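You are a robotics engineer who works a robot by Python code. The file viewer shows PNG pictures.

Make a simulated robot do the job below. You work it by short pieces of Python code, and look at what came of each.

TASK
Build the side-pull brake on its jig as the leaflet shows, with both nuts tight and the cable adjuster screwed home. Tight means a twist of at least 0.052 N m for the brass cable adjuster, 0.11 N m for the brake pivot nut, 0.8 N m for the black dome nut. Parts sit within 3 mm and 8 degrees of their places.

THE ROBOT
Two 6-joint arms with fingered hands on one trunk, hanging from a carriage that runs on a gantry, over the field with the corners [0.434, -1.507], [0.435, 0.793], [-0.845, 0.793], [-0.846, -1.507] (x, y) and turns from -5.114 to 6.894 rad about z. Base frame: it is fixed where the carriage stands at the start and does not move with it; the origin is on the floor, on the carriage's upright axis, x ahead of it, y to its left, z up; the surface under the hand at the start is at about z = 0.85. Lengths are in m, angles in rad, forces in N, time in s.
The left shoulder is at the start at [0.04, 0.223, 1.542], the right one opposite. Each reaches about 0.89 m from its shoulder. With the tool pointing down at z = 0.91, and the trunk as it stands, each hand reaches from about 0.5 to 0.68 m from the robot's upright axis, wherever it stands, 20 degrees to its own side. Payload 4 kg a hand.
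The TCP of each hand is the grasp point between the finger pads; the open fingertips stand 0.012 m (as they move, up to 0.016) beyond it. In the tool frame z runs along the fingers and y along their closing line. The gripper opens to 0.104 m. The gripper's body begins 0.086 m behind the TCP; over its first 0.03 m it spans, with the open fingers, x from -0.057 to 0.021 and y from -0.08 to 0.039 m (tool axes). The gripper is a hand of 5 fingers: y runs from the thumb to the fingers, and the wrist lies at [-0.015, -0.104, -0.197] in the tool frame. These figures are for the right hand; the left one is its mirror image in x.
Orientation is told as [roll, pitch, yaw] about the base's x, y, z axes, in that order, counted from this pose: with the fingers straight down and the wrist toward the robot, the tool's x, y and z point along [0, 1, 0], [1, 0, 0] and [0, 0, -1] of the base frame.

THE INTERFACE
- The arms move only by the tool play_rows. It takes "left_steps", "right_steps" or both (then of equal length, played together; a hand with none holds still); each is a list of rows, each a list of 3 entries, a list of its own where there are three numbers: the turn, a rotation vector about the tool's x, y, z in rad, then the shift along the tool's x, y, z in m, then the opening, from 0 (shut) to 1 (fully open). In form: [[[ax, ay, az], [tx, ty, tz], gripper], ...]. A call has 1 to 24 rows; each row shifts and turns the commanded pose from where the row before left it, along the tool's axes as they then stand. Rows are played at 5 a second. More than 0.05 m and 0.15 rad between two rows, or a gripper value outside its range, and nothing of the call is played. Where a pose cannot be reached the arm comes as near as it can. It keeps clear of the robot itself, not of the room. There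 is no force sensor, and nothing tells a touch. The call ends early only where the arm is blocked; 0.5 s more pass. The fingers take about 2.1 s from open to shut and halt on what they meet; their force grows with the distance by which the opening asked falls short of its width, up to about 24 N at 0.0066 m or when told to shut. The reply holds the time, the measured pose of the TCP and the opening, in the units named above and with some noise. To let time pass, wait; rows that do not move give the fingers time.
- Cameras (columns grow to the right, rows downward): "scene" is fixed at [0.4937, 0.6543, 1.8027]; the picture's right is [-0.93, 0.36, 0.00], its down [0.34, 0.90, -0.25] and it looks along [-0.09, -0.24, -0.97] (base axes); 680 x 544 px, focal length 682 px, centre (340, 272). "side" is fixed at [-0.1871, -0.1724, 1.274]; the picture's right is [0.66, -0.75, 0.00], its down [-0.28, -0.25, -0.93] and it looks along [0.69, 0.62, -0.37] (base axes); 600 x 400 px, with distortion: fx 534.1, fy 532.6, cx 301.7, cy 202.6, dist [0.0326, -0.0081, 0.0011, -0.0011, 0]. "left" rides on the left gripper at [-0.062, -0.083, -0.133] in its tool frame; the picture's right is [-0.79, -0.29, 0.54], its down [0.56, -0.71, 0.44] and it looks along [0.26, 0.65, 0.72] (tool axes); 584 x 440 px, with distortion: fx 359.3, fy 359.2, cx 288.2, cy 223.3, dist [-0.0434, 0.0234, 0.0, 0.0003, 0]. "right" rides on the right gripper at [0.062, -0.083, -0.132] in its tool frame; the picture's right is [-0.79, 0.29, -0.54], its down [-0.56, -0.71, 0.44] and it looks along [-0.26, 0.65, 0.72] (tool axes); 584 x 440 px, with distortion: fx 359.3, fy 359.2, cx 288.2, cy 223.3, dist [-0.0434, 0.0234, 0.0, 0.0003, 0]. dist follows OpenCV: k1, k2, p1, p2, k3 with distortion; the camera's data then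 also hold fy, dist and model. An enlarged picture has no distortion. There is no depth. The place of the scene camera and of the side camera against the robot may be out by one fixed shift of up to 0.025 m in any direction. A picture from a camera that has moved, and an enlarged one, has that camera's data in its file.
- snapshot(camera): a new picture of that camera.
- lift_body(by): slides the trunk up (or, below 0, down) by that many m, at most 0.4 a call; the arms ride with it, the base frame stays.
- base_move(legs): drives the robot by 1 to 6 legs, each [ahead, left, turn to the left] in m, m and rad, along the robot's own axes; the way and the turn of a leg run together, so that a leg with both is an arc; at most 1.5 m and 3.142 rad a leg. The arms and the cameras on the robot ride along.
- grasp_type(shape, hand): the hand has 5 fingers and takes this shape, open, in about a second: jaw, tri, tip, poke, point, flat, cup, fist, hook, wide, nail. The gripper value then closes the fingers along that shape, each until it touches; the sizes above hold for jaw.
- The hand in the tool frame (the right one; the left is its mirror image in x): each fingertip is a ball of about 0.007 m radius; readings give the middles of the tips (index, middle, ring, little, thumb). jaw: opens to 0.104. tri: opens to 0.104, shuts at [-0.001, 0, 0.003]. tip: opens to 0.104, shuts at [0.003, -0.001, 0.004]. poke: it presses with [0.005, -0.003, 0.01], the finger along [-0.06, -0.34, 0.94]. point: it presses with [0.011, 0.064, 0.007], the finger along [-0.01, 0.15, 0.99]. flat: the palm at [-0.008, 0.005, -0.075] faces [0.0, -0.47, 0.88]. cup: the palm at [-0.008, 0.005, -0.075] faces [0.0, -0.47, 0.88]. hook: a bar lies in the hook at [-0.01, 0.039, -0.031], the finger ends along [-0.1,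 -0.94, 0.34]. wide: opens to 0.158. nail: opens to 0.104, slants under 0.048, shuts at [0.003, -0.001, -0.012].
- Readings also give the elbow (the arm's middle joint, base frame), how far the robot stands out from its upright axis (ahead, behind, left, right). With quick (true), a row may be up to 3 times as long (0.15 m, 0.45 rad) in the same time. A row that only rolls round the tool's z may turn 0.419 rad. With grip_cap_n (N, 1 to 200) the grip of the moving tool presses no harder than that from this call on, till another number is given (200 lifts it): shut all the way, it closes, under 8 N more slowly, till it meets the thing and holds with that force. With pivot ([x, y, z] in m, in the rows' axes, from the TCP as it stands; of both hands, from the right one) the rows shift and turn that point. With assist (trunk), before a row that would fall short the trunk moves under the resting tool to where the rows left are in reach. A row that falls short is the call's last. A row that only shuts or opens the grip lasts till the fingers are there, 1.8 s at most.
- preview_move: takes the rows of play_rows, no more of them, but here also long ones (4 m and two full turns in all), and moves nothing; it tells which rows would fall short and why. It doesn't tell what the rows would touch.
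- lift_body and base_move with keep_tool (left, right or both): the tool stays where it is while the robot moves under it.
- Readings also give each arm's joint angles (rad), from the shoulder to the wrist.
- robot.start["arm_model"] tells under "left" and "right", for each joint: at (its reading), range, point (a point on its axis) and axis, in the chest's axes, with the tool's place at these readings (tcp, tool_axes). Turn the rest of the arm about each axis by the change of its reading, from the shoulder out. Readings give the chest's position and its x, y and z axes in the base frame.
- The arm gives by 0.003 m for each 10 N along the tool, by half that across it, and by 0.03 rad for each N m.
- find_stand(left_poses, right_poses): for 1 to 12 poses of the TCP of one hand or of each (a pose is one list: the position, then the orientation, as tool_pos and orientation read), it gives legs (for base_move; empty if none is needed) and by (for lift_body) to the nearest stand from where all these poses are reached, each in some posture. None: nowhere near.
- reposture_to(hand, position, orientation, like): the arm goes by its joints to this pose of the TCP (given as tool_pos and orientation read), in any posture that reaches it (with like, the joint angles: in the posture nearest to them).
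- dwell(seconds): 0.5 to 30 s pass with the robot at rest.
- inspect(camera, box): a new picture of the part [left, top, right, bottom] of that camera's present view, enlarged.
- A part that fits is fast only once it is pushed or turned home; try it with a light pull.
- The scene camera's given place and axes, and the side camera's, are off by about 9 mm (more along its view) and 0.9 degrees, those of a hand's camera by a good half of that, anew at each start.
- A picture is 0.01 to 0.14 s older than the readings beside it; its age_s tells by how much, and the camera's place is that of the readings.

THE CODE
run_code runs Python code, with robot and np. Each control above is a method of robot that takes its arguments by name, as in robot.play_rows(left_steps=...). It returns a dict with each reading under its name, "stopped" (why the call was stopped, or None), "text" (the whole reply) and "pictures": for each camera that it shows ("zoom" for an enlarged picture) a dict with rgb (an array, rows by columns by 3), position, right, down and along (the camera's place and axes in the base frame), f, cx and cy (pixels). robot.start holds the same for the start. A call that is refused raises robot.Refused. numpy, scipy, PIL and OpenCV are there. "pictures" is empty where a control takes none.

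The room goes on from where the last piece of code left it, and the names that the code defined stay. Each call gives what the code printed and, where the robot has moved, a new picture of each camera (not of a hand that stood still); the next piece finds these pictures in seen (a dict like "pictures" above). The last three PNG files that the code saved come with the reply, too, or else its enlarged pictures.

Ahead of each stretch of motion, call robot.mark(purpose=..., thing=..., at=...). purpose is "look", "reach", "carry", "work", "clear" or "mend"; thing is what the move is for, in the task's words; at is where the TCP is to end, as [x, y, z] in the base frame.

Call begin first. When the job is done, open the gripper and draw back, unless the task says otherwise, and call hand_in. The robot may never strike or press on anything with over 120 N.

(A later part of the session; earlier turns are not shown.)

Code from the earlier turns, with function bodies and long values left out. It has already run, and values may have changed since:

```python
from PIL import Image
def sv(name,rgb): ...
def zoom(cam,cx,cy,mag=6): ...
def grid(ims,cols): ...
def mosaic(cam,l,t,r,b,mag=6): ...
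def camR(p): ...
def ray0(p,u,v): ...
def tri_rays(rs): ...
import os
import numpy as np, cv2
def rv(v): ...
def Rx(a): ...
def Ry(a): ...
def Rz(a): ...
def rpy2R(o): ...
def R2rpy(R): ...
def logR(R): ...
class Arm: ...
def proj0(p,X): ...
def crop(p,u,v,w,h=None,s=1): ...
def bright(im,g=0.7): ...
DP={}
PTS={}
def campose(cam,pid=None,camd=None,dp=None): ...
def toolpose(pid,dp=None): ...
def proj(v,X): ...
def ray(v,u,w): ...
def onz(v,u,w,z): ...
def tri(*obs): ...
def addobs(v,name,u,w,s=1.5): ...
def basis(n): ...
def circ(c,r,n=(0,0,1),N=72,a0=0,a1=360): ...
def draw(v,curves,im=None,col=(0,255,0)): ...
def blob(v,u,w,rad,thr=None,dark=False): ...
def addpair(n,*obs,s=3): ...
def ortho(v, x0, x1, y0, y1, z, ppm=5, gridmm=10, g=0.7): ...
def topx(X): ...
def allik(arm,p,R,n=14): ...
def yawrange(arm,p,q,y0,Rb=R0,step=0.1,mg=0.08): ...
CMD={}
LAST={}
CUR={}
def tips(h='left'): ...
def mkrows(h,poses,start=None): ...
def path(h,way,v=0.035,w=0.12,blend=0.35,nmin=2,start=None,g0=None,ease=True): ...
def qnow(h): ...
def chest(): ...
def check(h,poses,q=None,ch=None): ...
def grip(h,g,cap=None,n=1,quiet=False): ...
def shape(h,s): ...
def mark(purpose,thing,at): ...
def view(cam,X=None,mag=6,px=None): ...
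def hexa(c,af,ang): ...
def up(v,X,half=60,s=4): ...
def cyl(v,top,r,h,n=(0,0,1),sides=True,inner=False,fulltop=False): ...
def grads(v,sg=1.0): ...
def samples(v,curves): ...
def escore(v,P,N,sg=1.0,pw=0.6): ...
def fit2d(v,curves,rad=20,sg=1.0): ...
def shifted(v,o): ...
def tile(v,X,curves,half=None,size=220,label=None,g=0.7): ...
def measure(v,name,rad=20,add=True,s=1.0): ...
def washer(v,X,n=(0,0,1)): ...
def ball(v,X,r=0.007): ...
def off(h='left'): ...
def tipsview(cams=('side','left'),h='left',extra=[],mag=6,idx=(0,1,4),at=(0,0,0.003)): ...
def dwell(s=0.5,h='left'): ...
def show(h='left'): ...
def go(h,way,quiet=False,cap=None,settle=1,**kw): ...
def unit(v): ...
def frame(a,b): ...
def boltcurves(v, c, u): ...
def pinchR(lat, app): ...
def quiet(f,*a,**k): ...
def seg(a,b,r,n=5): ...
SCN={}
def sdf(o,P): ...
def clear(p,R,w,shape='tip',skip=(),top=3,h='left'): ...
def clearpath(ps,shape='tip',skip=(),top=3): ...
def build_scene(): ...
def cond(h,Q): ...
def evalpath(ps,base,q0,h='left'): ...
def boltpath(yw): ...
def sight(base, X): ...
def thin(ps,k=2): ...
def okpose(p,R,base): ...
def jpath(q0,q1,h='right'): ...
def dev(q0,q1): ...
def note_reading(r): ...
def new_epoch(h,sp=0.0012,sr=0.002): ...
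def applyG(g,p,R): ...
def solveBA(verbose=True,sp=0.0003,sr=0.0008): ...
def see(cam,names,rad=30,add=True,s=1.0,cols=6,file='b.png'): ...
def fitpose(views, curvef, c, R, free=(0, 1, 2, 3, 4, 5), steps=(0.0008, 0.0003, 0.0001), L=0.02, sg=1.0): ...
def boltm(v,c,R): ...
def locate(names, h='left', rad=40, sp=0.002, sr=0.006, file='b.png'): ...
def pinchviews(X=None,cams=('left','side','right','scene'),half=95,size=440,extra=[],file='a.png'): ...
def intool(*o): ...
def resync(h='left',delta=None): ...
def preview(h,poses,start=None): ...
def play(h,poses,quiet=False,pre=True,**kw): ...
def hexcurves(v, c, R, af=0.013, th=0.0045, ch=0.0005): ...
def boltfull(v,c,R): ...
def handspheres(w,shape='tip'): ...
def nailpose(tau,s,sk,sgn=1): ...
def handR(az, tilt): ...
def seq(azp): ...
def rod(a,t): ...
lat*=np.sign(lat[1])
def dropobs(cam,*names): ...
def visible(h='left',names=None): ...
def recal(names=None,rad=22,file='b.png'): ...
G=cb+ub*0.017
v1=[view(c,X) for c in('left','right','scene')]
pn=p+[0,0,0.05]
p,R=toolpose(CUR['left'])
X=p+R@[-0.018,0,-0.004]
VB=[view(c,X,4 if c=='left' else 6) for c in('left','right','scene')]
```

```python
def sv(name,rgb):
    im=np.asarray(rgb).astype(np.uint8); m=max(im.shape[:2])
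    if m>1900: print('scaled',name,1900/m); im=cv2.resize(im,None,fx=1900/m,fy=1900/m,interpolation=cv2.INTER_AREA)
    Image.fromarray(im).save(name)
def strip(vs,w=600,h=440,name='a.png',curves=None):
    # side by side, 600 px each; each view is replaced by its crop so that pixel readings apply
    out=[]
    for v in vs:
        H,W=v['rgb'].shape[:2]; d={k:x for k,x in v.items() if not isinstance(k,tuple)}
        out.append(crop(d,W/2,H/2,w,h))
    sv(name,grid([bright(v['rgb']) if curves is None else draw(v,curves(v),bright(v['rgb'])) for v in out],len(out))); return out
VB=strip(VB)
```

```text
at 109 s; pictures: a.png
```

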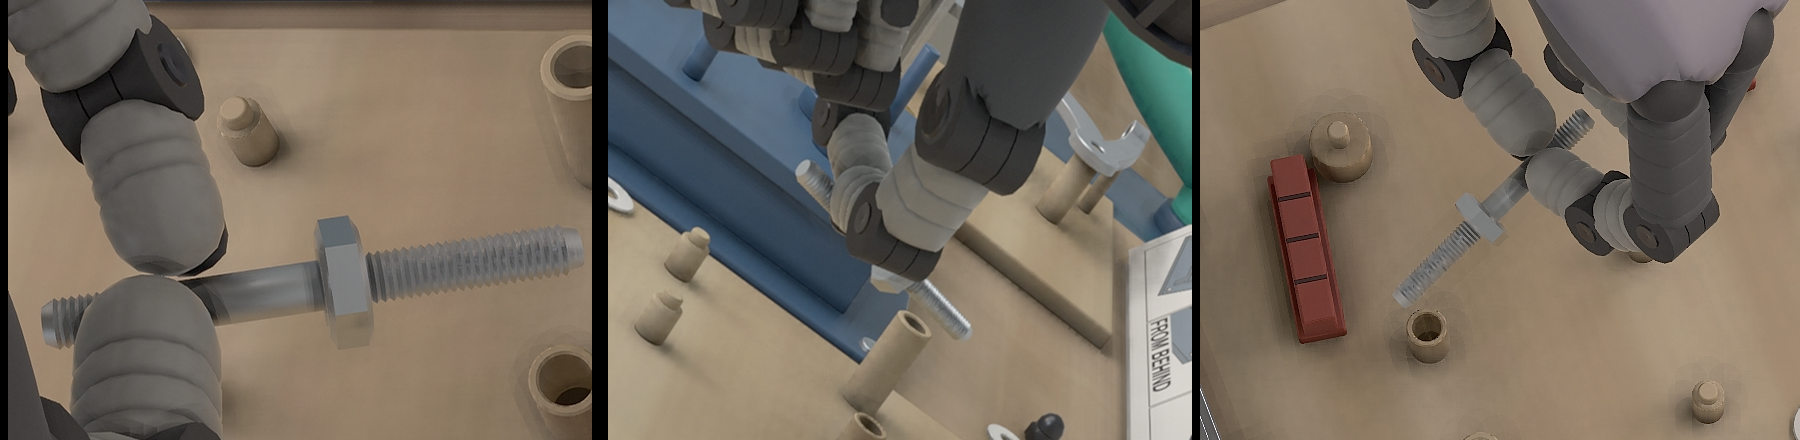

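```python
e1,r1=tri((VB[0],47,323),(VB[1],204,168),(VB[2],388,116)); e2,r2=tri((VB[0],582,247),(VB[1],367,333),(VB[2],198,301)); print(e1,e2,r1,r2,np.linalg.norm(e1-e2))
u=unit(e1-e2); best=None
def boltlow(v,c,R):
    u=R[:,2]; return hexcurves(v,c,R)+cyl(v,c+u*0.012,0.003,0.006,u)[2:]+cyl(v,c-u*0.006,0.0028,0.020,u)[2:]+cyl(v,c-u*0.0262,0.0027,0.001,u,sides=False)
for a in (0,15,30,45):
    R_=frame(u,lat)[:,[1,2,0]]@Rz(np.radians(a)); o=fitpose(VB,boltlow,e2+u*0.0275,R_,steps=(0.0008,0.0003))
    if best is None or o[2]>best[2]: best=o
cb,Rb3,s=best; p,R=toolpose(CUR['left']); BH=(R.T@(cb-p),R.T@Rb3); print(cb,Rb3[:,2],'in hand',BH[0],BH[1].T)
sv('a.png',grid([tile(v,cb,boltlow(v,cb,Rb3),size=400,half=hf) for v,hf in zip(VB,(270,110,140))],3))
```

```text
[0.3849 0.3004 0.9203] [0.4411 0.3218 0.9051] [0.4  0.19 0.31] [0.56 0.28 0.35] 0.0620637010945205
[0.4162 0.3122 0.9113] [-0.9049 -0.3494  0.2429] in hand [-0.0174 -0.0057  0.0032] [[ 0.1193  0.8321  0.5417]
 [ 0.4857 -0.5248  0.6991]
 [ 0.8659  0.1797 -0.4668]]
at 109 s; pictures: a.png
```

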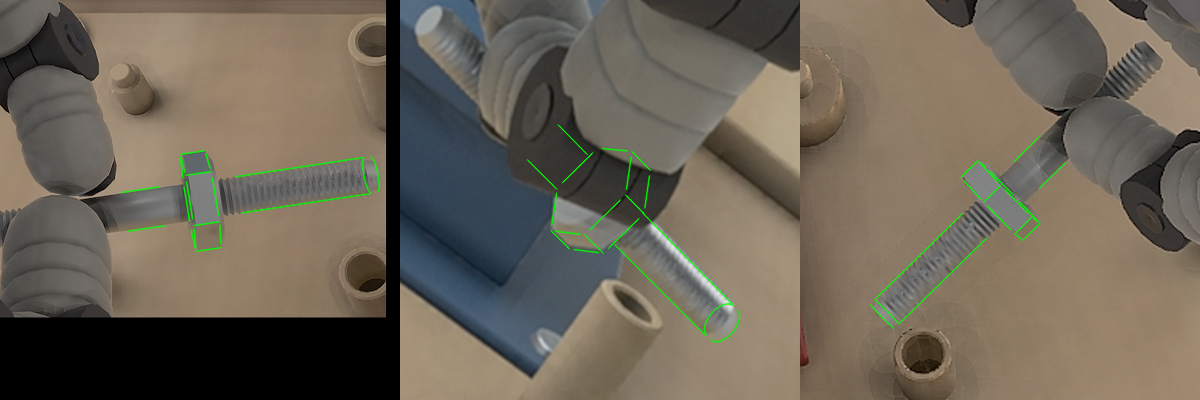

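```python
def objpose(H,c,Ro):
    # tool pose that puts the held object (H: pose in the tool frame) at c,Ro
    R=Ro@H[1].T; return np.asarray(c)-R@H[0],R
bx,by,bz=PTS['boss']; build_scene(); SCN['wall']=('box',[0.735,-1,0],[1,1,3])
cands={}
for k in range(6):
    pp,Rp=objpose(BH,[bx,by,bz+0.0275+0.010],Rz(np.pi/2+k*np.pi/3)); y=Rp[:,1]; az=np.degrees(np.arctan2(y[1],y[0]))
    if -130<az<40:
        p,R=CMD['left']
        way=[([0.40,0.33,0.945],handR(np.radians(85),0.0),0),([0.395,0.385,0.985],handR(np.radians((85+az)/2+10),0.45),0),(pp+[0,0,0.035],Rp,0),(pp,Rp,0)]
        ps=path('left',way,v=0.02,w=0.14,blend=0.45); ck=quiet(check,'left',ps); cands[k]=ps
        tipz=min((q[0]+q[1]@(BH[0]-BH[1][:,2]*0.0275))[2] for q in ps[:-5])
        print(k,round(az),np.degrees(R2rpy(Rp)).round(),len(ps),'tipz',round(tipz,3),None if ck is None else (ck[0][-1].round(2),round(ck[0][:,1].min(),2),round(ck[1],2),cond('left',ck[0]).min().round(3)),clear(pp-[0,0,0.028],Rp,0.012,'nail'))
```

```text
3 -122 [  62.  -10. -122.] 35 tipz 0.906 None [(3.7, 'thumb', 'post4'), (12.2, 'thumb', 'bigL'), (19.1, 'thumb', 'post3')]
4 -62 [ 62. -10. -62.] 29 tipz 0.906 None [(14.0, 'index', 'bigR'), (14.4, 'thumb', 'post2'), (17.1, 'thumb', 'bigL')]
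5 -2 [ 62. -10.  -2.] 22 tipz 0.906 (array([-0.43,  0.43,  1.53, -1.27, -0.71,  0.87]), np.float64(-0.05), np.float64(0.33), np.float64(0.076)) [(15.8, 'index', 'bigR'), (18.7, 'thumb', 'bigR'), (19.2, 'thumb', 'post1')]
at 109 s; pictures: none, as the robot has not moved
```

```python
ps=cands[5]
def objclear(ps,H,pts,rad):
    best={}
    for i,(p,R,g) in enumerate(ps):
        P=p+(H[0]+np.asarray(pts)@H[1].T)@R.T
        for n,o in SCN.items():
            d=(sdf(o,P)-rad).min()
            if n not in best or d<best[n][0]: best[n]=(round(float(d),4),n,i)
    return sorted(best.values())[:4]
print(objclear(ps,BH,[[0,0,-0.025],[0,0,-0.012],[0,0,0]],np.array([0.003,0.003,0.008])),clearpath(ps,'nail'))
mark('carry','brake centre bolt',ps[-1][0])
play('left',ps+[ps[-1]]*2); print(tips(),LAST['left_width'])
VB=strip([view(c,PTS['boss']+[0,0,0.02],{'left':4,'scene':6,'right':6}[c]) for c in('left','right','scene')])
```

```text
[(0.0095, 'boss', 21), (0.0127, 'bigL', 21), (0.0127, 'bigR', 21), (0.0205, 'deck', 21)] [(41.3, 'index', 'bigR', 21), (43.8, 'thumb', 'bigR', 21), (46.2, 'index', 'bigL', 21)]
left50 t 114.3 cmd [0.3975 0.4681 0.9501] rpy [ 61.6 -10.3  -2.2] w 0.0001 | read-cmd [ 1.3 -0.3 -1.4] fk-cmd [-0.3 -1.5 -0.3] rot [-1.  1. -0.] 
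[[-0.0065  0.0021 -0.0134]
 [ 0.0102 -0.0014 -0.0563]
 [ 0.0272 -0.005  -0.0635]
 [ 0.0432 -0.0086 -0.069 ]
 [ 0.0005 -0.0079 -0.0132]] 0.0001
at 114 s; pictures: scene, left, side, a.png
```

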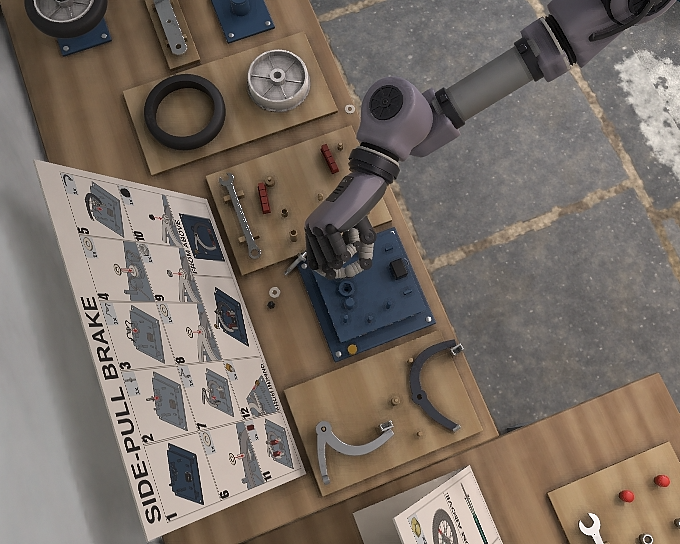

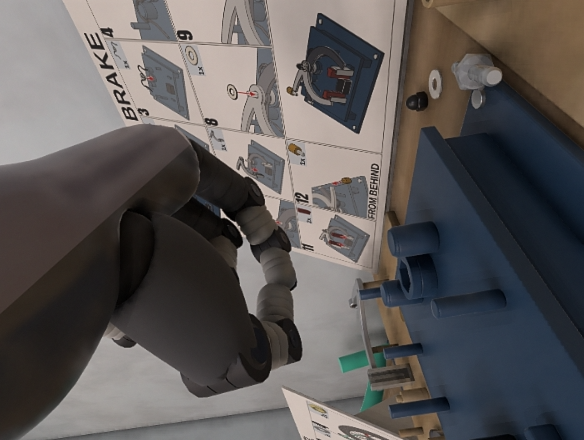

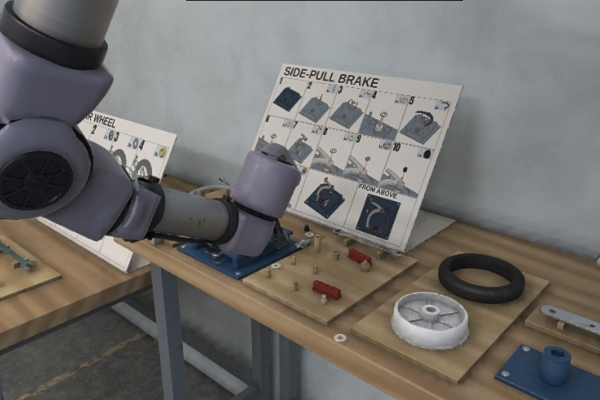

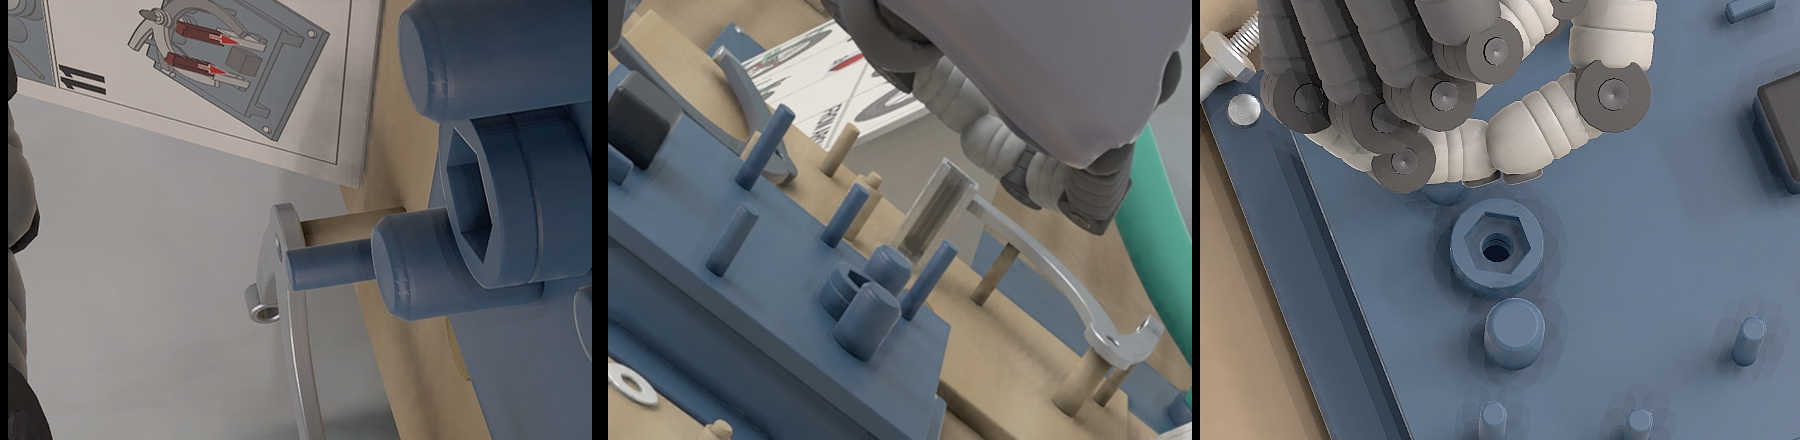

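```python
X=np.array([0.445,0.392,0.86])
VB=strip([view(c,X,{'left':4,'scene':6,'right':6,'side':8}[c]) for c in('side','right','scene')])
v4=strip([view('left',X,4)],name='b.png')
```

```text
at 114 s; pictures: a.png, b.png
```

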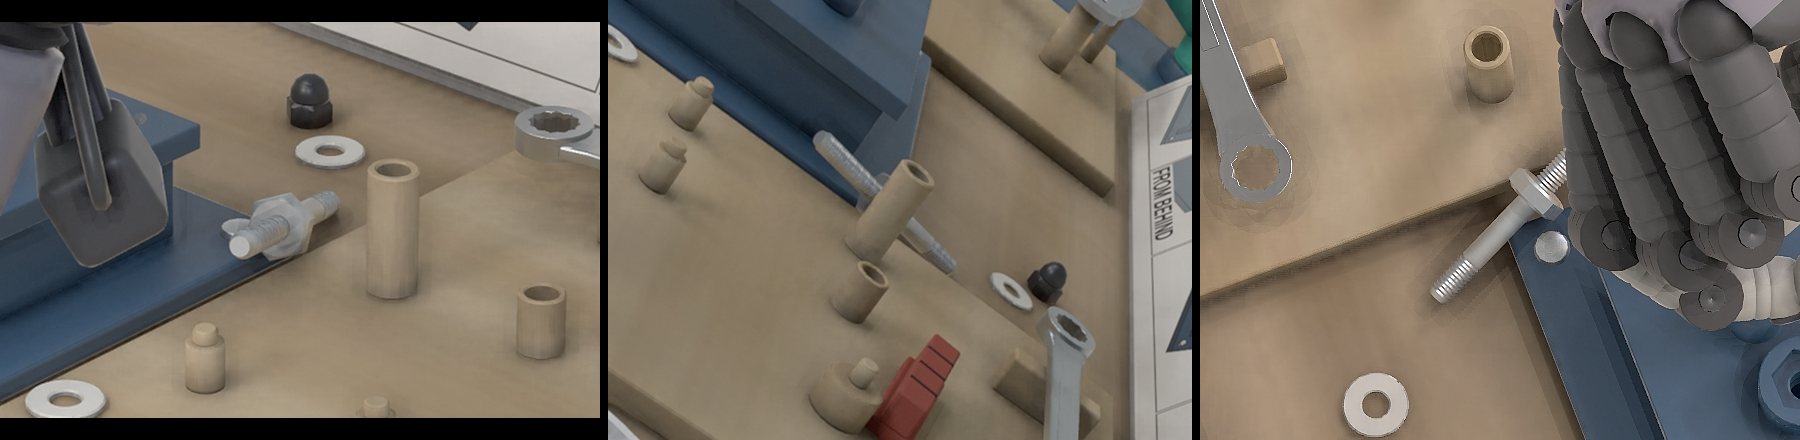

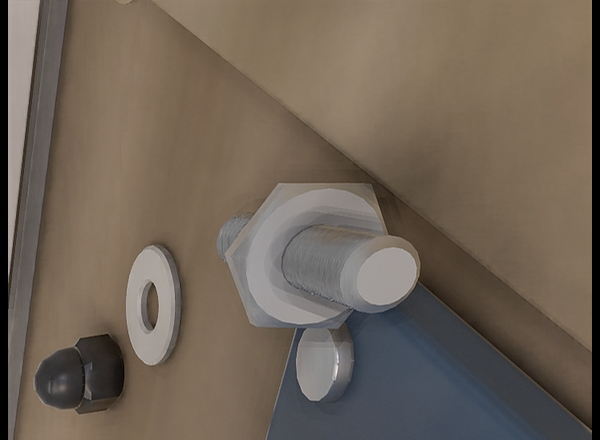

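```python
e1,r1=tri((VB[0],330,205),(VB[1],353,267),(VB[2],237,298)); e2,r2=tri((VB[0],239,247),(VB[1],218,136),(v4[0],386,277)); print(e1,e2,r1,r2,np.linalg.norm(e1-e2))
u=unit(e1-e2); best=None; VV=[VB[0],VB[2],v4[0]]
latv=unit(np.cross([0,0,1],u))
for a in (0,15,30,45):
    R_=frame(u,latv)[:,[1,2,0]]@Rz(np.radians(a)); o=fitpose(VV,boltfull,e2+u*0.0275,R_,steps=(0.0008,0.0003))
    if best is None or o[2]>best[2]: best=o
cb,Rb3,s=best; ub=Rb3[:,2]; print(cb,ub); nrm=[Rb3@Rz(np.pi/6+k*np.pi/3)[:,0] for k in range(6)]; print(np.array(nrm))
sv('a.png',grid([tile(v,cb,boltfull(v,cb,Rb3),size=440,half=hf) for v,hf in zip(VV+[VB[1]],(80,140,130,100))],4))
```

```text
[0.466  0.4025 0.8536] [0.4104 0.3795 0.8706] [0.99 0.96 0.3 ] [0.53 0.12 0.47] 0.06258961165809558
[0.4349 0.3896 0.8626] [ 0.8949  0.3633 -0.2592]
[[ 0.042   0.5096  0.8594]
 [ 0.4058 -0.4206  0.8114]
 [ 0.3638 -0.9302 -0.048 ]
 [-0.042  -0.5096 -0.8594]
 [-0.4058  0.4206 -0.8114]
 [-0.3638  0.9302  0.048 ]]
at 114 s; pictures: a.png
```

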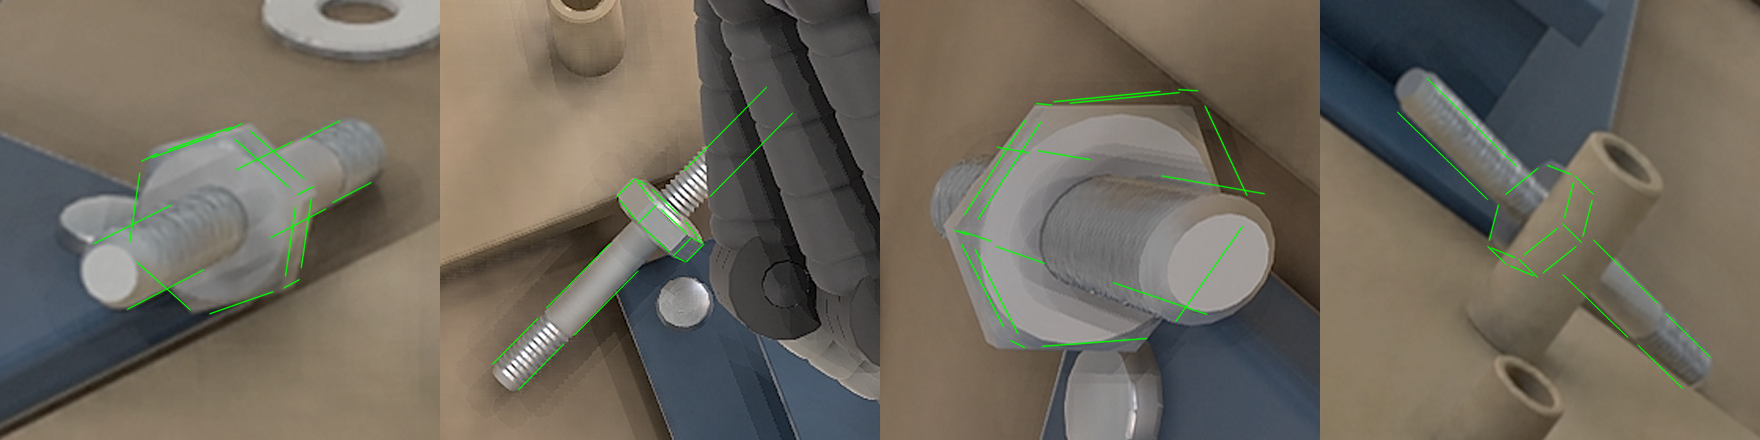

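```python
cb,Rb3,s=fitpose([VB[0],VB[2],VB[1]],boltfull,cb,Rb3,steps=(0.0005,0.0002)); ub=Rb3[:,2]; print(cb,ub)
ub=unit(e1-e2); cbl=e2+ub*0.0278; print(cbl,ub)
SCN['trayA']=('box',[0.29,0.205,0.85],[0.525,0.383,0.8589]); SCN['base']=('box',[0.2897,0.394,0.85],[0.4437,0.548,0.8565])
SCN['tubeT']=('cyl',*PTS['tubeT'][:2],0.0052,PTS['tubeT'][2]); SCN['rivA']=('cyl',*PTS['rivA'][:2],0.0042,PTS['rivA'][2])
uh=unit([ub[0],ub[1],0]); lat=np.cross([0,0,1],uh)
PA6=unit([-0.0063,0.0185,0.0010]); PC=np.array([-0.003,-0.0006,0.0036])
def rodpinch(s,roll,lean,sgn,c=None,u=None):
    c=cbl if c is None else c; u=ub if u is None else u
    l=unit(np.cross([0,0,1],u)); a=rv(u*np.radians(roll))@l*sgn; dn=rv(u*np.radians(roll))@np.cross(l,u)
    app=dn*np.cos(np.radians(lean))-u*np.sin(np.radians(lean))
    R=frame(a,app)@frame(PA6,np.array([0,0,1.])).T
    return c+u*s-R@PC,R
res=[]
for sgn in(1,-1):
  for s in(-0.012,-0.016,-0.019,-0.022):
    for roll in(-30,-20,-10,0,10,20,30):
      for lean in(-40,-30,-15,0,15):
        p,R=rodpinch(s,roll,lean,sgn); c1=clear(p,R,0.012,top=1)[0]; c2=clear(p,R,0.004,top=1)[0]
        res.append((min(c1[0],c2[0]),sgn,s,roll,lean,c1,c2,np.degrees(R2rpy(R)).round()))
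res.sort(key=lambda r:-r[0])
for r_ in res[:14]: print(r_)
```

```text
[0.4351 0.3893 0.863 ] [ 0.8856  0.3758 -0.2729]
[0.4351 0.3897 0.863 ] [ 0.8893  0.3681 -0.2713]
(0.7, -1, -0.022, 10, -40, (0.7, 'index', 'trayA'), (0.7, 'index', 'trayA'), array([ 25.,  -1., -54.]))
(-0.6, 1, -0.022, 0, -40, (-0.6, 'thumb', 'tubeT'), (1.7, 'index', 'deck'), array([-24.,   5., 131.]))
(-0.8, 1, -0.022, 10, -40, (-0.8, 'thumb', 'tubeT'), (0.1, 'thumb', 'trayA'), array([-27.,  -4., 128.]))
(-0.8, -1, -0.022, 0, -40, (-0.8, 'thumb', 'deck'), (2.3, 'thumb', 'deck'), array([ 22., -10., -51.]))
(-1.5, -1, -0.022, 10, -30, (-1.5, 'index', 'tubeT'), (-0.2, 'index', 'tubeT'), array([ 15.,   2., -53.]))
(-1.6, -1, -0.019, 10, -40, (-1.6, 'index', 'tubeT'), (-0.1, 'index', 'trayA'), array([ 25.,  -1., -54.]))
(-1.6, -1, -0.022, 0, -30, (-1.6, 'thumb', 'deck'), (1.4, 'thumb', 'deck'), array([ 13.,  -7., -50.]))
(-1.6, -1, -0.022, 20, -40, (-1.6, 'index', 'trayA'), (-1.0, 'index', 'trayA'), array([ 27.,   9., -57.]))
(-1.7, -1, -0.022, 20, -30, (-1.7, 'index', 'trayA'), (-0.9, 'index', 'trayA'), array([ 18.,  11., -55.]))
(-1.9, -1, -0.019, 0, -40, (-1.9, 'thumb', 'deck'), (1.2, 'thumb', 'deck'), array([ 22., -10., -51.]))
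(-2.4, 1, -0.022, 20, -40, (-2.4, 'thumb', 'trayA'), (-1.5, 'thumb', 'trayA'), array([-29., -13., 126.]))
(-2.4, -1, -0.019, 20, -40, (-2.4, 'index', 'trayA'), (-1.8, 'index', 'trayA'), array([ 27.,   9., -57.]))
(-2.8, -1, -0.022, -10, -40, (-2.8, 'thumb', 'deck'), (-0.3, 'thumb', 'deck'), array([ 19., -19., -48.]))
(-3.0, 1, -0.019, 0, -40, (-3.0, 'thumb', 'tubeT'), (0.4, 'index', 'deck'), array([-24.,   5., 131.]))
at 114 s; pictures: none, as the robot has not moved
```

```python
res=[]
for s in(-0.017,-0.019,-0.021):
    for roll in(0,5,10):
      for lean in(-60,-55,-50,-45):
        p,R=rodpinch(s,roll,lean,-1); c1=clear(p,R,0.011,top=2); c2=clear(p,R,0.004,top=1)[0]
        res.append((min(c1[0][0],c2[0]),s,roll,lean,c1,c2,np.degrees(R2rpy(R)).round()))
res.sort(key=lambda r:-r[0])
for r_ in res[:8]: print(r_)
```

```text
(1.1, -0.021, 5, -60, [(1.4, 'thumb', 'deck'), (1.7, 'index', 'trayA')], (1.1, 'index', 'trayA'), array([ 43., -10., -57.]))
(1.1, -0.021, 5, -55, [(1.1, 'thumb', 'deck'), (1.7, 'index', 'trayA')], (1.1, 'index', 'trayA'), array([ 38.,  -9., -56.]))
(0.8, -0.021, 5, -50, [(0.8, 'thumb', 'deck'), (1.7, 'index', 'trayA')], (1.2, 'index', 'trayA'), array([ 33.,  -8., -55.]))
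(0.7, -0.021, 0, -60, [(0.7, 'thumb', 'deck'), (2.7, 'thumb', 'base')], (1.9, 'index', 'trayA'), array([ 42., -15., -56.]))
(0.6, -0.021, 0, -55, [(0.6, 'thumb', 'deck'), (2.8, 'index', 'trayA')], (2.0, 'index', 'trayA'), array([ 37., -14., -54.]))
(0.5, -0.019, 5, -60, [(0.6, 'thumb', 'deck'), (1.1, 'index', 'trayA')], (0.5, 'index', 'trayA'), array([ 43., -10., -57.]))
(0.5, -0.021, 5, -45, [(0.5, 'thumb', 'deck'), (1.6, 'index', 'trayA')], (1.2, 'index', 'trayA'), array([ 28.,  -7., -54.]))
(0.4, -0.019, 5, -55, [(0.4, 'thumb', 'deck'), (1.1, 'index', 'trayA')], (0.6, 'index', 'trayA'), array([ 38.,  -9., -56.]))
at 114 s; pictures: none, as the robot has not moved
```

```python
pg,Rg=rodpinch(-0.0205,6,-48,-1)
app=unit(-uh*0.6+[0,0,0.8]-lat*0.12)
mark('mend','brake centre bolt',pg+app*0.018)
shape('left','tip')
ps=path('left',[(pg+app*0.06+[0,0,0.01],Rg,0.11),(pg+app*0.018,Rg,0.11)],v=0.012); ps+=[ps[-1]]*3
print(clearpath(ps[6:]),clearpath(path('left',[(pg,Rg,0.11)],start=(pg+app*0.018,Rg),g0=0.11,v=0.003)))
play('left',ps,grip_cap_n=200); print(tips(),LAST['left_width'])
recal()
p,R=toolpose(CUR['left'])
VB=strip([view(c,cbl-ub*0.015,5 if c=='left' else 6) for c in('left','right','scene')],curves=lambda v:boltfull(v,cbl,Rb3)+[p+R@PC])
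```

```text
[(9.6, 'index', 'tubeT', 9), (10.0, 'thumb', 'deck', 9), (15.4, 'thumb', 'railR', 9)] [(0.5, 'thumb', 'deck', 8), (1.3, 'index', 'trayA', 8), (1.7, 'index', 'tubeT', 8)]
left52 t 119.9 cmd [0.4083 0.3764 0.8876] rpy [ 31.6  -6.7 -54.5] w 0.0108 | read-cmd [ 0.4  0.3 -1.9] fk-cmd [ 0.  -0.8  2.1] rot [-0. -0.  4.] 
[[-0.0073  0.0122  0.0037]
 [ 0.01   -0.0042 -0.048 ]
 [ 0.0263 -0.0076 -0.0547]
 [ 0.0423 -0.0093 -0.0615]
 [ 0.     -0.0131  0.0027]] 0.0108
['w2', 'pegS', 'peg3', 'peg1']
dropped ['pegS']
rms 0.68 n 148 boss [0.3948 0.4628 0.8951] [0.4 0.4 0.5]
leftcam [-5.  -3.9 -6.3 -2.4 12.9 -6. ] [0.3 0.3 0.5 1.1 1.1 2. ] G {('left', 3): array([-0.3, -0.4, -0.3, -0.5, -0.1, -0.2])} dp [-0.1 -0.1  0.1  0.1 -0.   0.9]
at 120 s; pictures: scene, left, side, b.png, a.png
```

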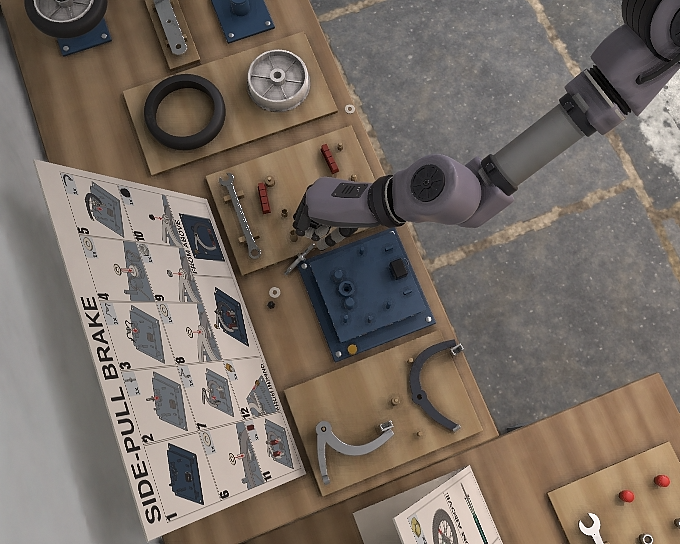

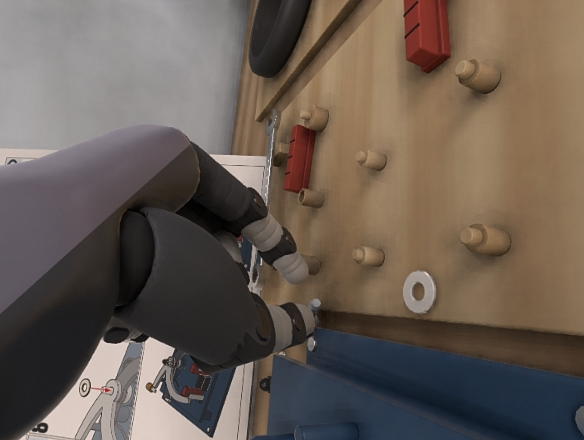

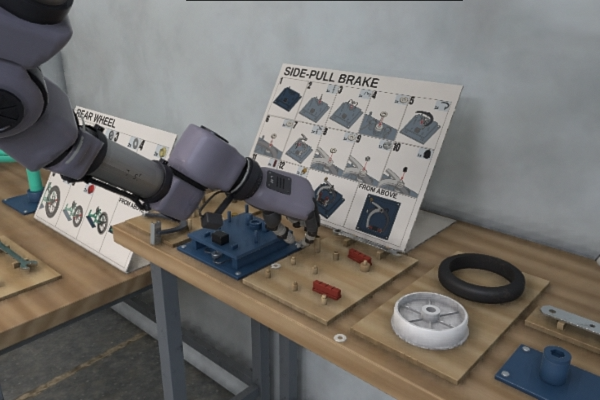

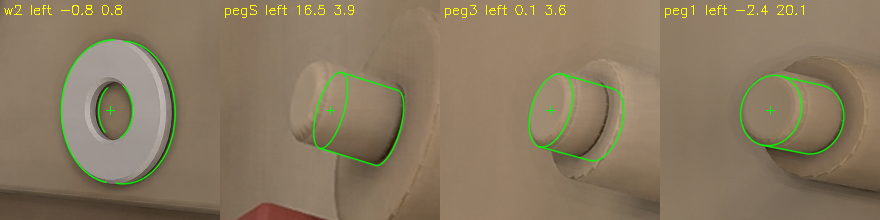

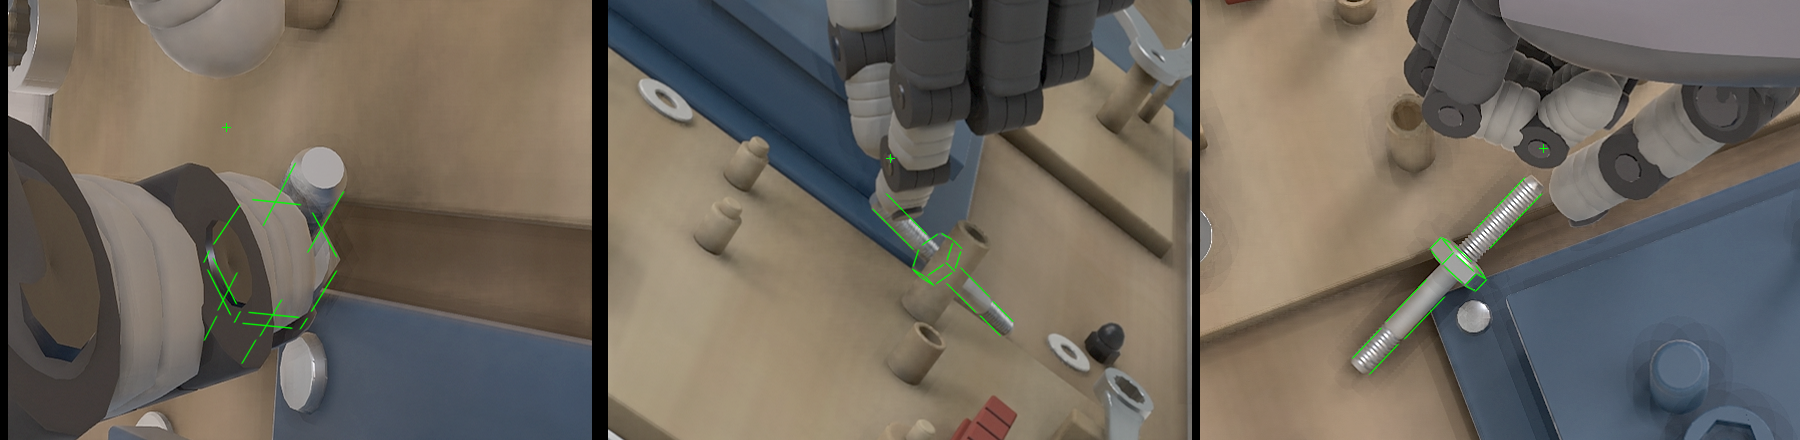

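```python
print('tip',tri((VB[0],321,167),(VB[2],336,183)),cbl-ub*0.0278)
pn=pg-DP[CUR['left']][:3]
mark('mend','brake centre bolt',pn)
go('left',[(pn,Rg,0.11)],v=0.005,settle=2); print(tips())
p,R=toolpose(CUR['left']); G=cbl-ub*0.0205
vv=pinchviews(X=G,half=80,cams=('left','side','scene'),size=500,extra=[lambda v:[np.linspace(p+R@(PC-PA6*0.02),p+R@(PC+PA6*0.02),3)]])
```

```text
tip (array([0.4111, 0.3793, 0.8703]), array([0.38, 0.38])) [0.4104 0.3795 0.8706]
left53 t 121.6 cmd [0.4175 0.3826 0.8732] rpy [ 31.6  -6.7 -54.5] w 0.0108 | read-cmd [ 0.2  0.7 -2.1] fk-cmd [-0.  -0.7  2.1] rot [-0. -0.  4.] 
[[-0.0073  0.0122  0.0037]
 [ 0.01   -0.0042 -0.048 ]
 [ 0.0263 -0.0076 -0.0547]
 [ 0.0423 -0.0093 -0.0615]
 [ 0.     -0.0131  0.0027]]
at 122 s; pictures: scene, left, side, a.png
```

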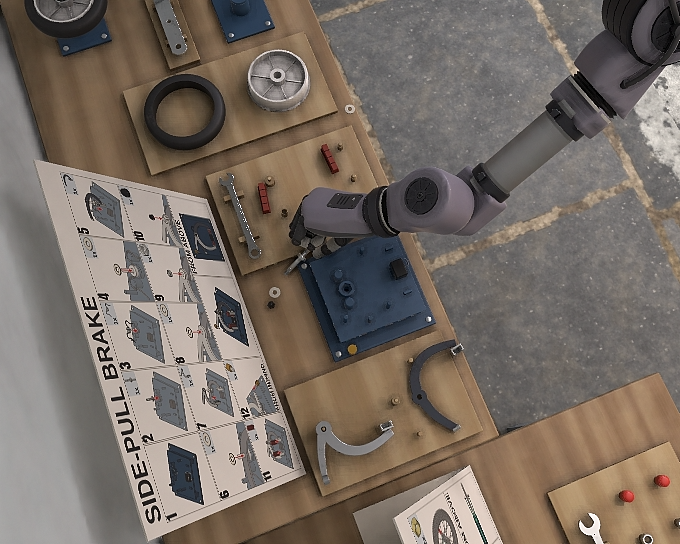

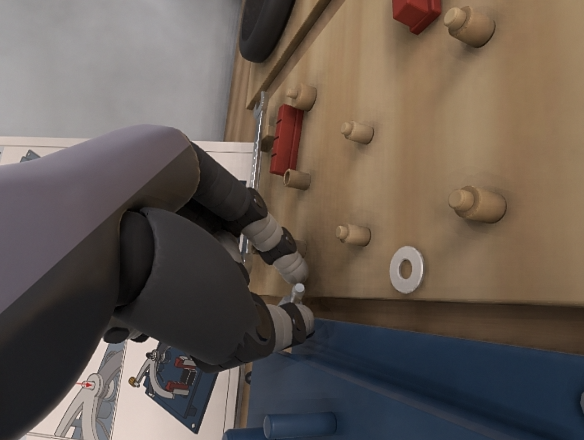

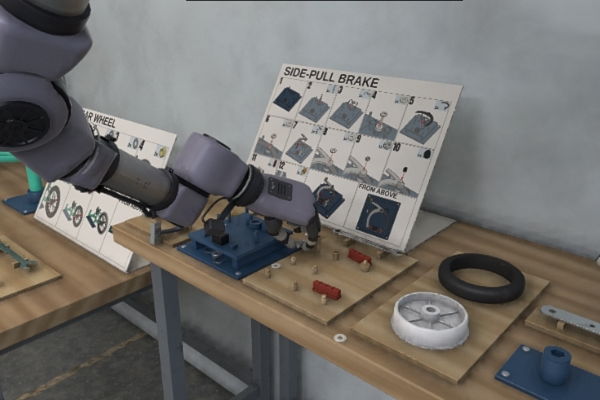

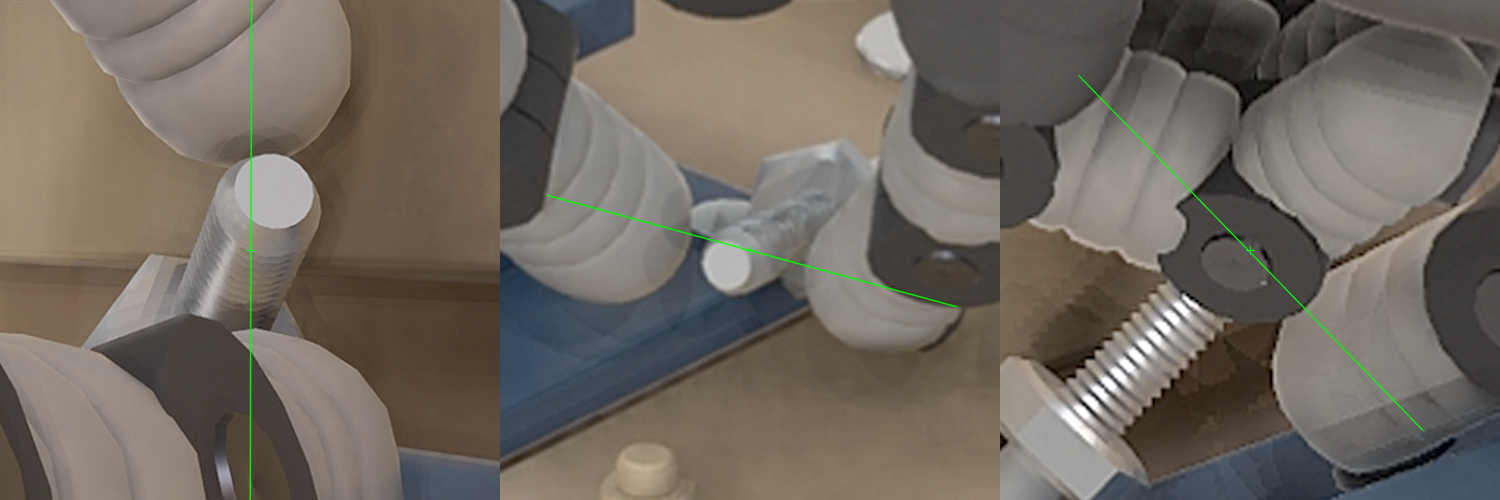

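```python
mark('mend','brake centre bolt',CMD['left'][0]+[0,0,0.006])
grip('left',0,cap=5,n=2); print(tips())
v0=[view(c,G) for c in('left','side')]
p,R=CMD['left']; go('left',[(p+[0,0,0.006]+uh*0.001,R,0)],v=0.003,settle=5); print(tips())
G2=G+[0,0,0.006]; v1=[view(c,G2) for c in('left','side')]
sv('a.png',grid([tile(v,X,[X],half=hf,size=440) for vs_,X in((v0,G),(v1,G2)) for v,hf in zip(vs_,(180,80))],4))
```

```text
left54 t 123.1 cmd [0.4175 0.3826 0.8732] rpy [ 31.6  -6.7 -54.5] w 0.0 | read-cmd [ 0.2  0.8 -2. ] fk-cmd [ 0.5 -1.3  2.8] rot [-0. -0.  4.] 
[[-0.0061  0.0061  0.005 ]
 [ 0.01   -0.0039 -0.0539]
 [ 0.0257 -0.0076 -0.0612]
 [ 0.0413 -0.0093 -0.0671]
 [ 0.0013 -0.0094  0.0025]]
left55 t 125.3 cmd [0.4184 0.383  0.8792] rpy [ 31.6  -6.7 -54.5] w 0.0008 | read-cmd [-1.3 -0.6 -0.6] fk-cmd [ 0.5 -1.8  2.5] rot [-0. -0.  4.] 
[[-0.0056  0.0069  0.0042]
 [ 0.0091 -0.0021 -0.0541]
 [ 0.0269 -0.0061 -0.0623]
 [ 0.0422 -0.0068 -0.0671]
 [ 0.0013 -0.0094  0.0025]]
at 125 s; pictures: scene, left, side, a.png
```

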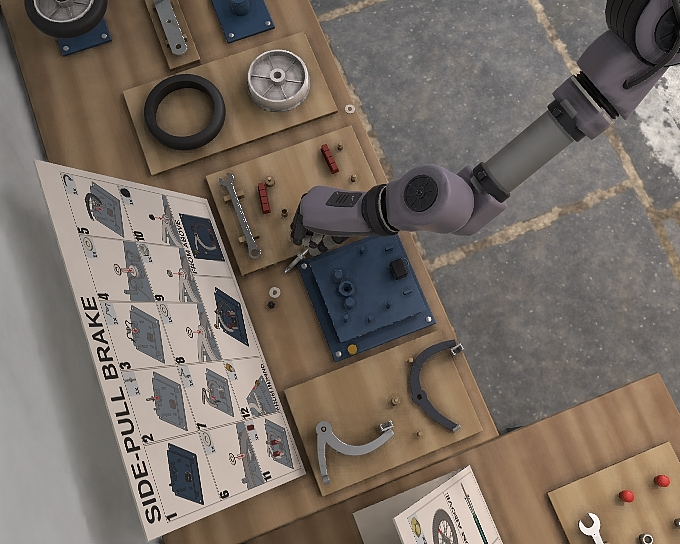

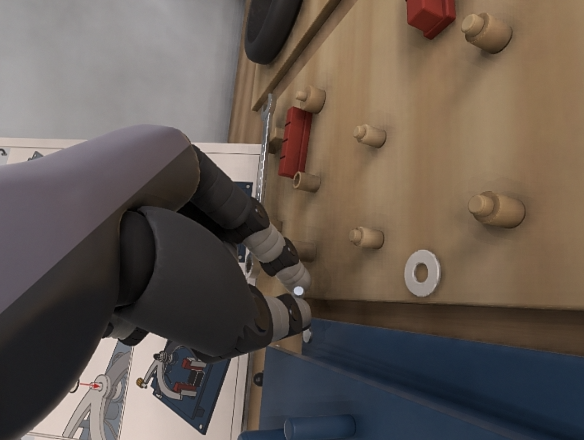

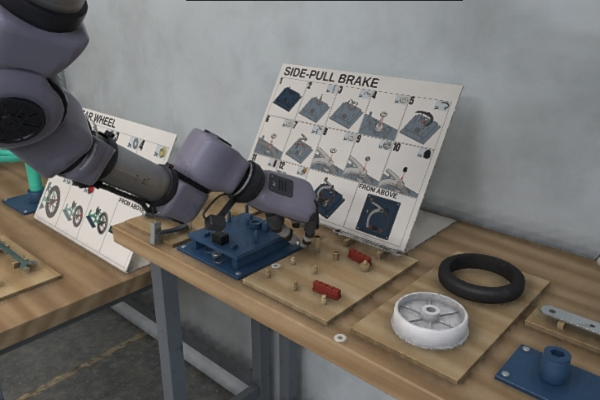

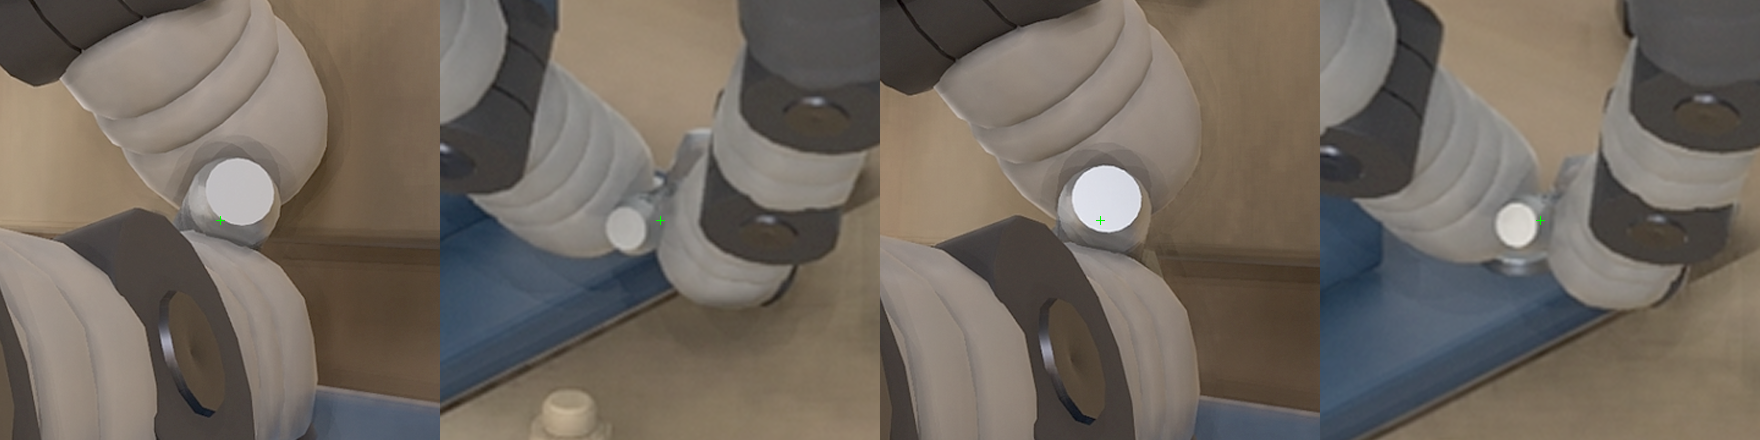

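```python
p,R=toolpose(CUR['left']); Pn=p+R@PC
VB=[view(c,cbl+ub*0.01) for c in('right','scene')]
u0=unit(e1-Pn); Rb=frame(u0,lat)[:,[1,2,0]]@Rz(np.pi/6)
cb,Rb3,s=fitpose(VB,boltfull,Pn+u0*0.0205,Rb,steps=(0.001,0.0004)); tip=cb+Rb3[:,2]*0.0345; L=np.linalg.norm(tip-Pn); print(cb,Rb3[:,2],tip,L)
sv('b.png',grid([tile(v,cb,boltfull(v,cb,Rb3),size=400,half=hf) for v,hf in zip(VB,(130,170))],2))
az0=np.arctan2(*(Pn-tip)[[1,0]]); el0=np.arcsin((Pn-tip)[2]/L); print(np.degrees([az0,el0]))
Rs=CMD['left'][1]; dpos=CMD['left'][0]-p
def swing(az,el,tp,extra=0):
    Rn=Rz(az-az0)@Rs
    P=tp+L*np.array([np.cos(az)*np.cos(el),np.sin(az)*np.cos(el),np.sin(el)]); return (P-Rn@PC+dpos,Rn,0)
tp=tip.copy(); tp2=np.array([0.467,0.4015,tip[2]+0.0003]); azf=np.radians(-90)
way=[swing(az0,np.radians(38),tp),swing(az0+0.05,np.radians(58),tp),swing(az0+0.5*(azf-az0),np.radians(62),tp),swing(azf-0.05,np.radians(58),tp2),swing(azf,np.radians(42),tp2)]
ps=path('left',way,v=0.006,w=0.1,blend=0.5); print(len(ps),clearpath(ps[2:]))
mark('mend','brake centre bolt',ps[-1][0])
play('left',ps+[ps[-1]]); print(tips())
p,R=toolpose(CUR['left']); Pn=p+R@PC
VB=strip([view(c,(Pn+tp2)/2,4 if c=='left' else 6) for c in('side','right','scene')],curves=lambda v:[Pn,tp2])
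```

```text
[0.4362 0.3896 0.8676] [ 0.8435  0.2751 -0.4614] [0.4653 0.3991 0.8517] 0.055127825542522796
[-160.8788   24.4784]
22 [(4.4, 'index', 'tubeT', 0), (6.2, 'thumb', 'deck', 0), (10.0, 'index', 'wrench', 19)]
Traceback (most recent call last):
  File "code84", line 16, in <module>
    play('left',ps+[ps[-1]]); print(tips())
    ~~~~^^^^^^^^^^^^^^^^^^^^
RuntimeError: preview: left hand would fall short: row 13, 14, 15, 16, 17, 18, 19, 21 (row 13: joint 4, 6 at its end (1 is at the shoulder); short by 0.002 m and 0.087 rad; another posture of the arm reaches the last pose; with assist the robot looks for a place from which the rows are in reach)
at 125 s; pictures: scene, side, b.png
```

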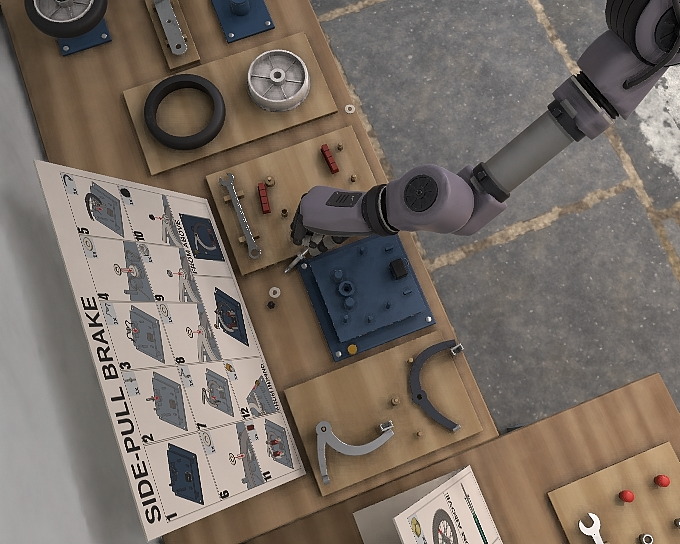

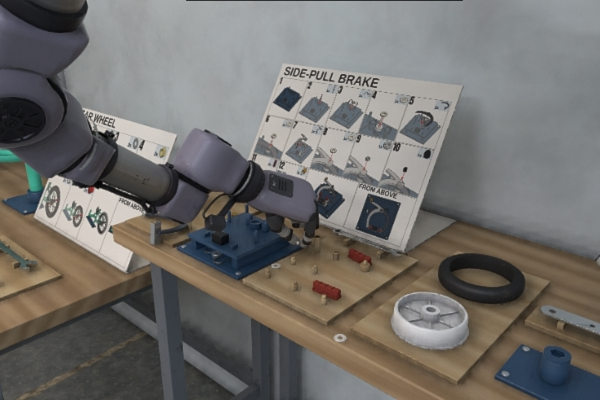

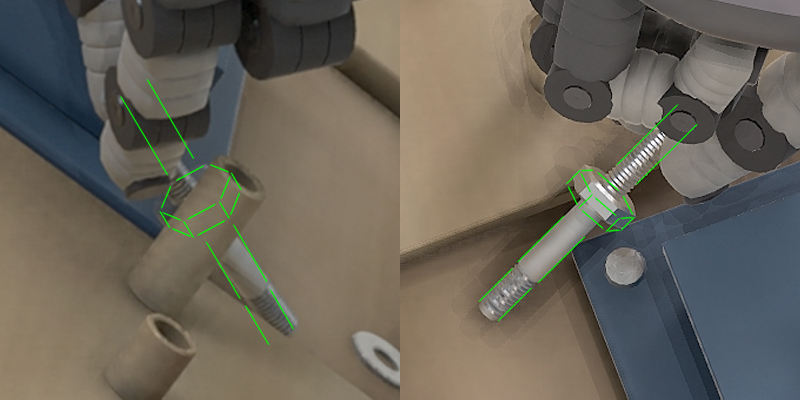

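```python
print(qnow('left'))
tp=np.array([0.466,0.400,0.8530]); L=np.linalg.norm(tp-Pn); az0=np.arctan2(*(Pn-tp)[[1,0]]); el0=np.arcsin((Pn-tp)[2]/L); print(L,np.degrees([az0,el0]))
tp2=np.array([0.467,0.4015,0.8530]); aw=Rs@PA6
def swing(az,el,tp,dl=0):
    Rn=Rz(az-az0)@rv(aw*np.radians(dl))@Rs
    P=tp+L*np.array([np.cos(az)*np.cos(el),np.sin(az)*np.cos(el),np.sin(el)]); return (P-Rn@PC+dpos,Rn,0)
print([np.degrees(R2rpy(swing(az0,0.5,tp,d)[1])).round() for d in(-20,20)])
for dls in ((0,0,0,0,0),(10,20,25,25,25),(-10,-20,-20,-20,-20),(-15,-30,-35,-30,-25),(-15,-35,-40,-35,-30),(10,25,20,0,-10),(5,15,10,10,10)):
    way=[swing(a,np.radians(e),t_,d) for (a,e,t_),d in zip(((az0,38,tp),(az0+0.05,58,tp),(az0+0.5*(azf-az0),62,tp),(azf-0.05,58,tp2),(azf,42,tp2)),dls)]
    ps=path('left',way,v=0.006,w=0.1,blend=0.5); ck=quiet(check,'left',ps)
    print(dls,len(ps),None if ck is None else (ck[0][[5,10,15,-1]].round(2).tolist(),round(ck[1],2),cond('left',ck[0]).min().round(3)),clearpath(ps[2:],top=1))
```

```text
[-0.407  0.686  1.311 -1.066  0.501  0.766]
0.05552239812036278 [-160.1722   22.7918]
[array([ 12.,  -1., -51.]), array([ 51., -11., -60.])]
(0, 0, 0, 0, 0) 22 None [(4.7, 'index', 'tubeT', 0)]
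(10, 20, 25, 25, 25) 22 None [(4.8, 'index', 'tubeT', 0)]
(-10, -20, -20, -20, -20) 22 None [(4.6, 'index', 'tubeT', 0)]
(-15, -30, -35, -30, -25) 22 None [(4.4, 'index', 'tubeT', 0)]
(-15, -35, -40, -35, -30) 23 None [(4.3, 'index', 'tubeT', 0)]
(10, 25, 20, 0, -10) 23 None [(4.8, 'index', 'tubeT', 0)]
(5, 15, 10, 10, 10) 22 None [(4.8, 'index', 'tubeT', 0)]
at 125 s; pictures: none, as the robot has not moved
```

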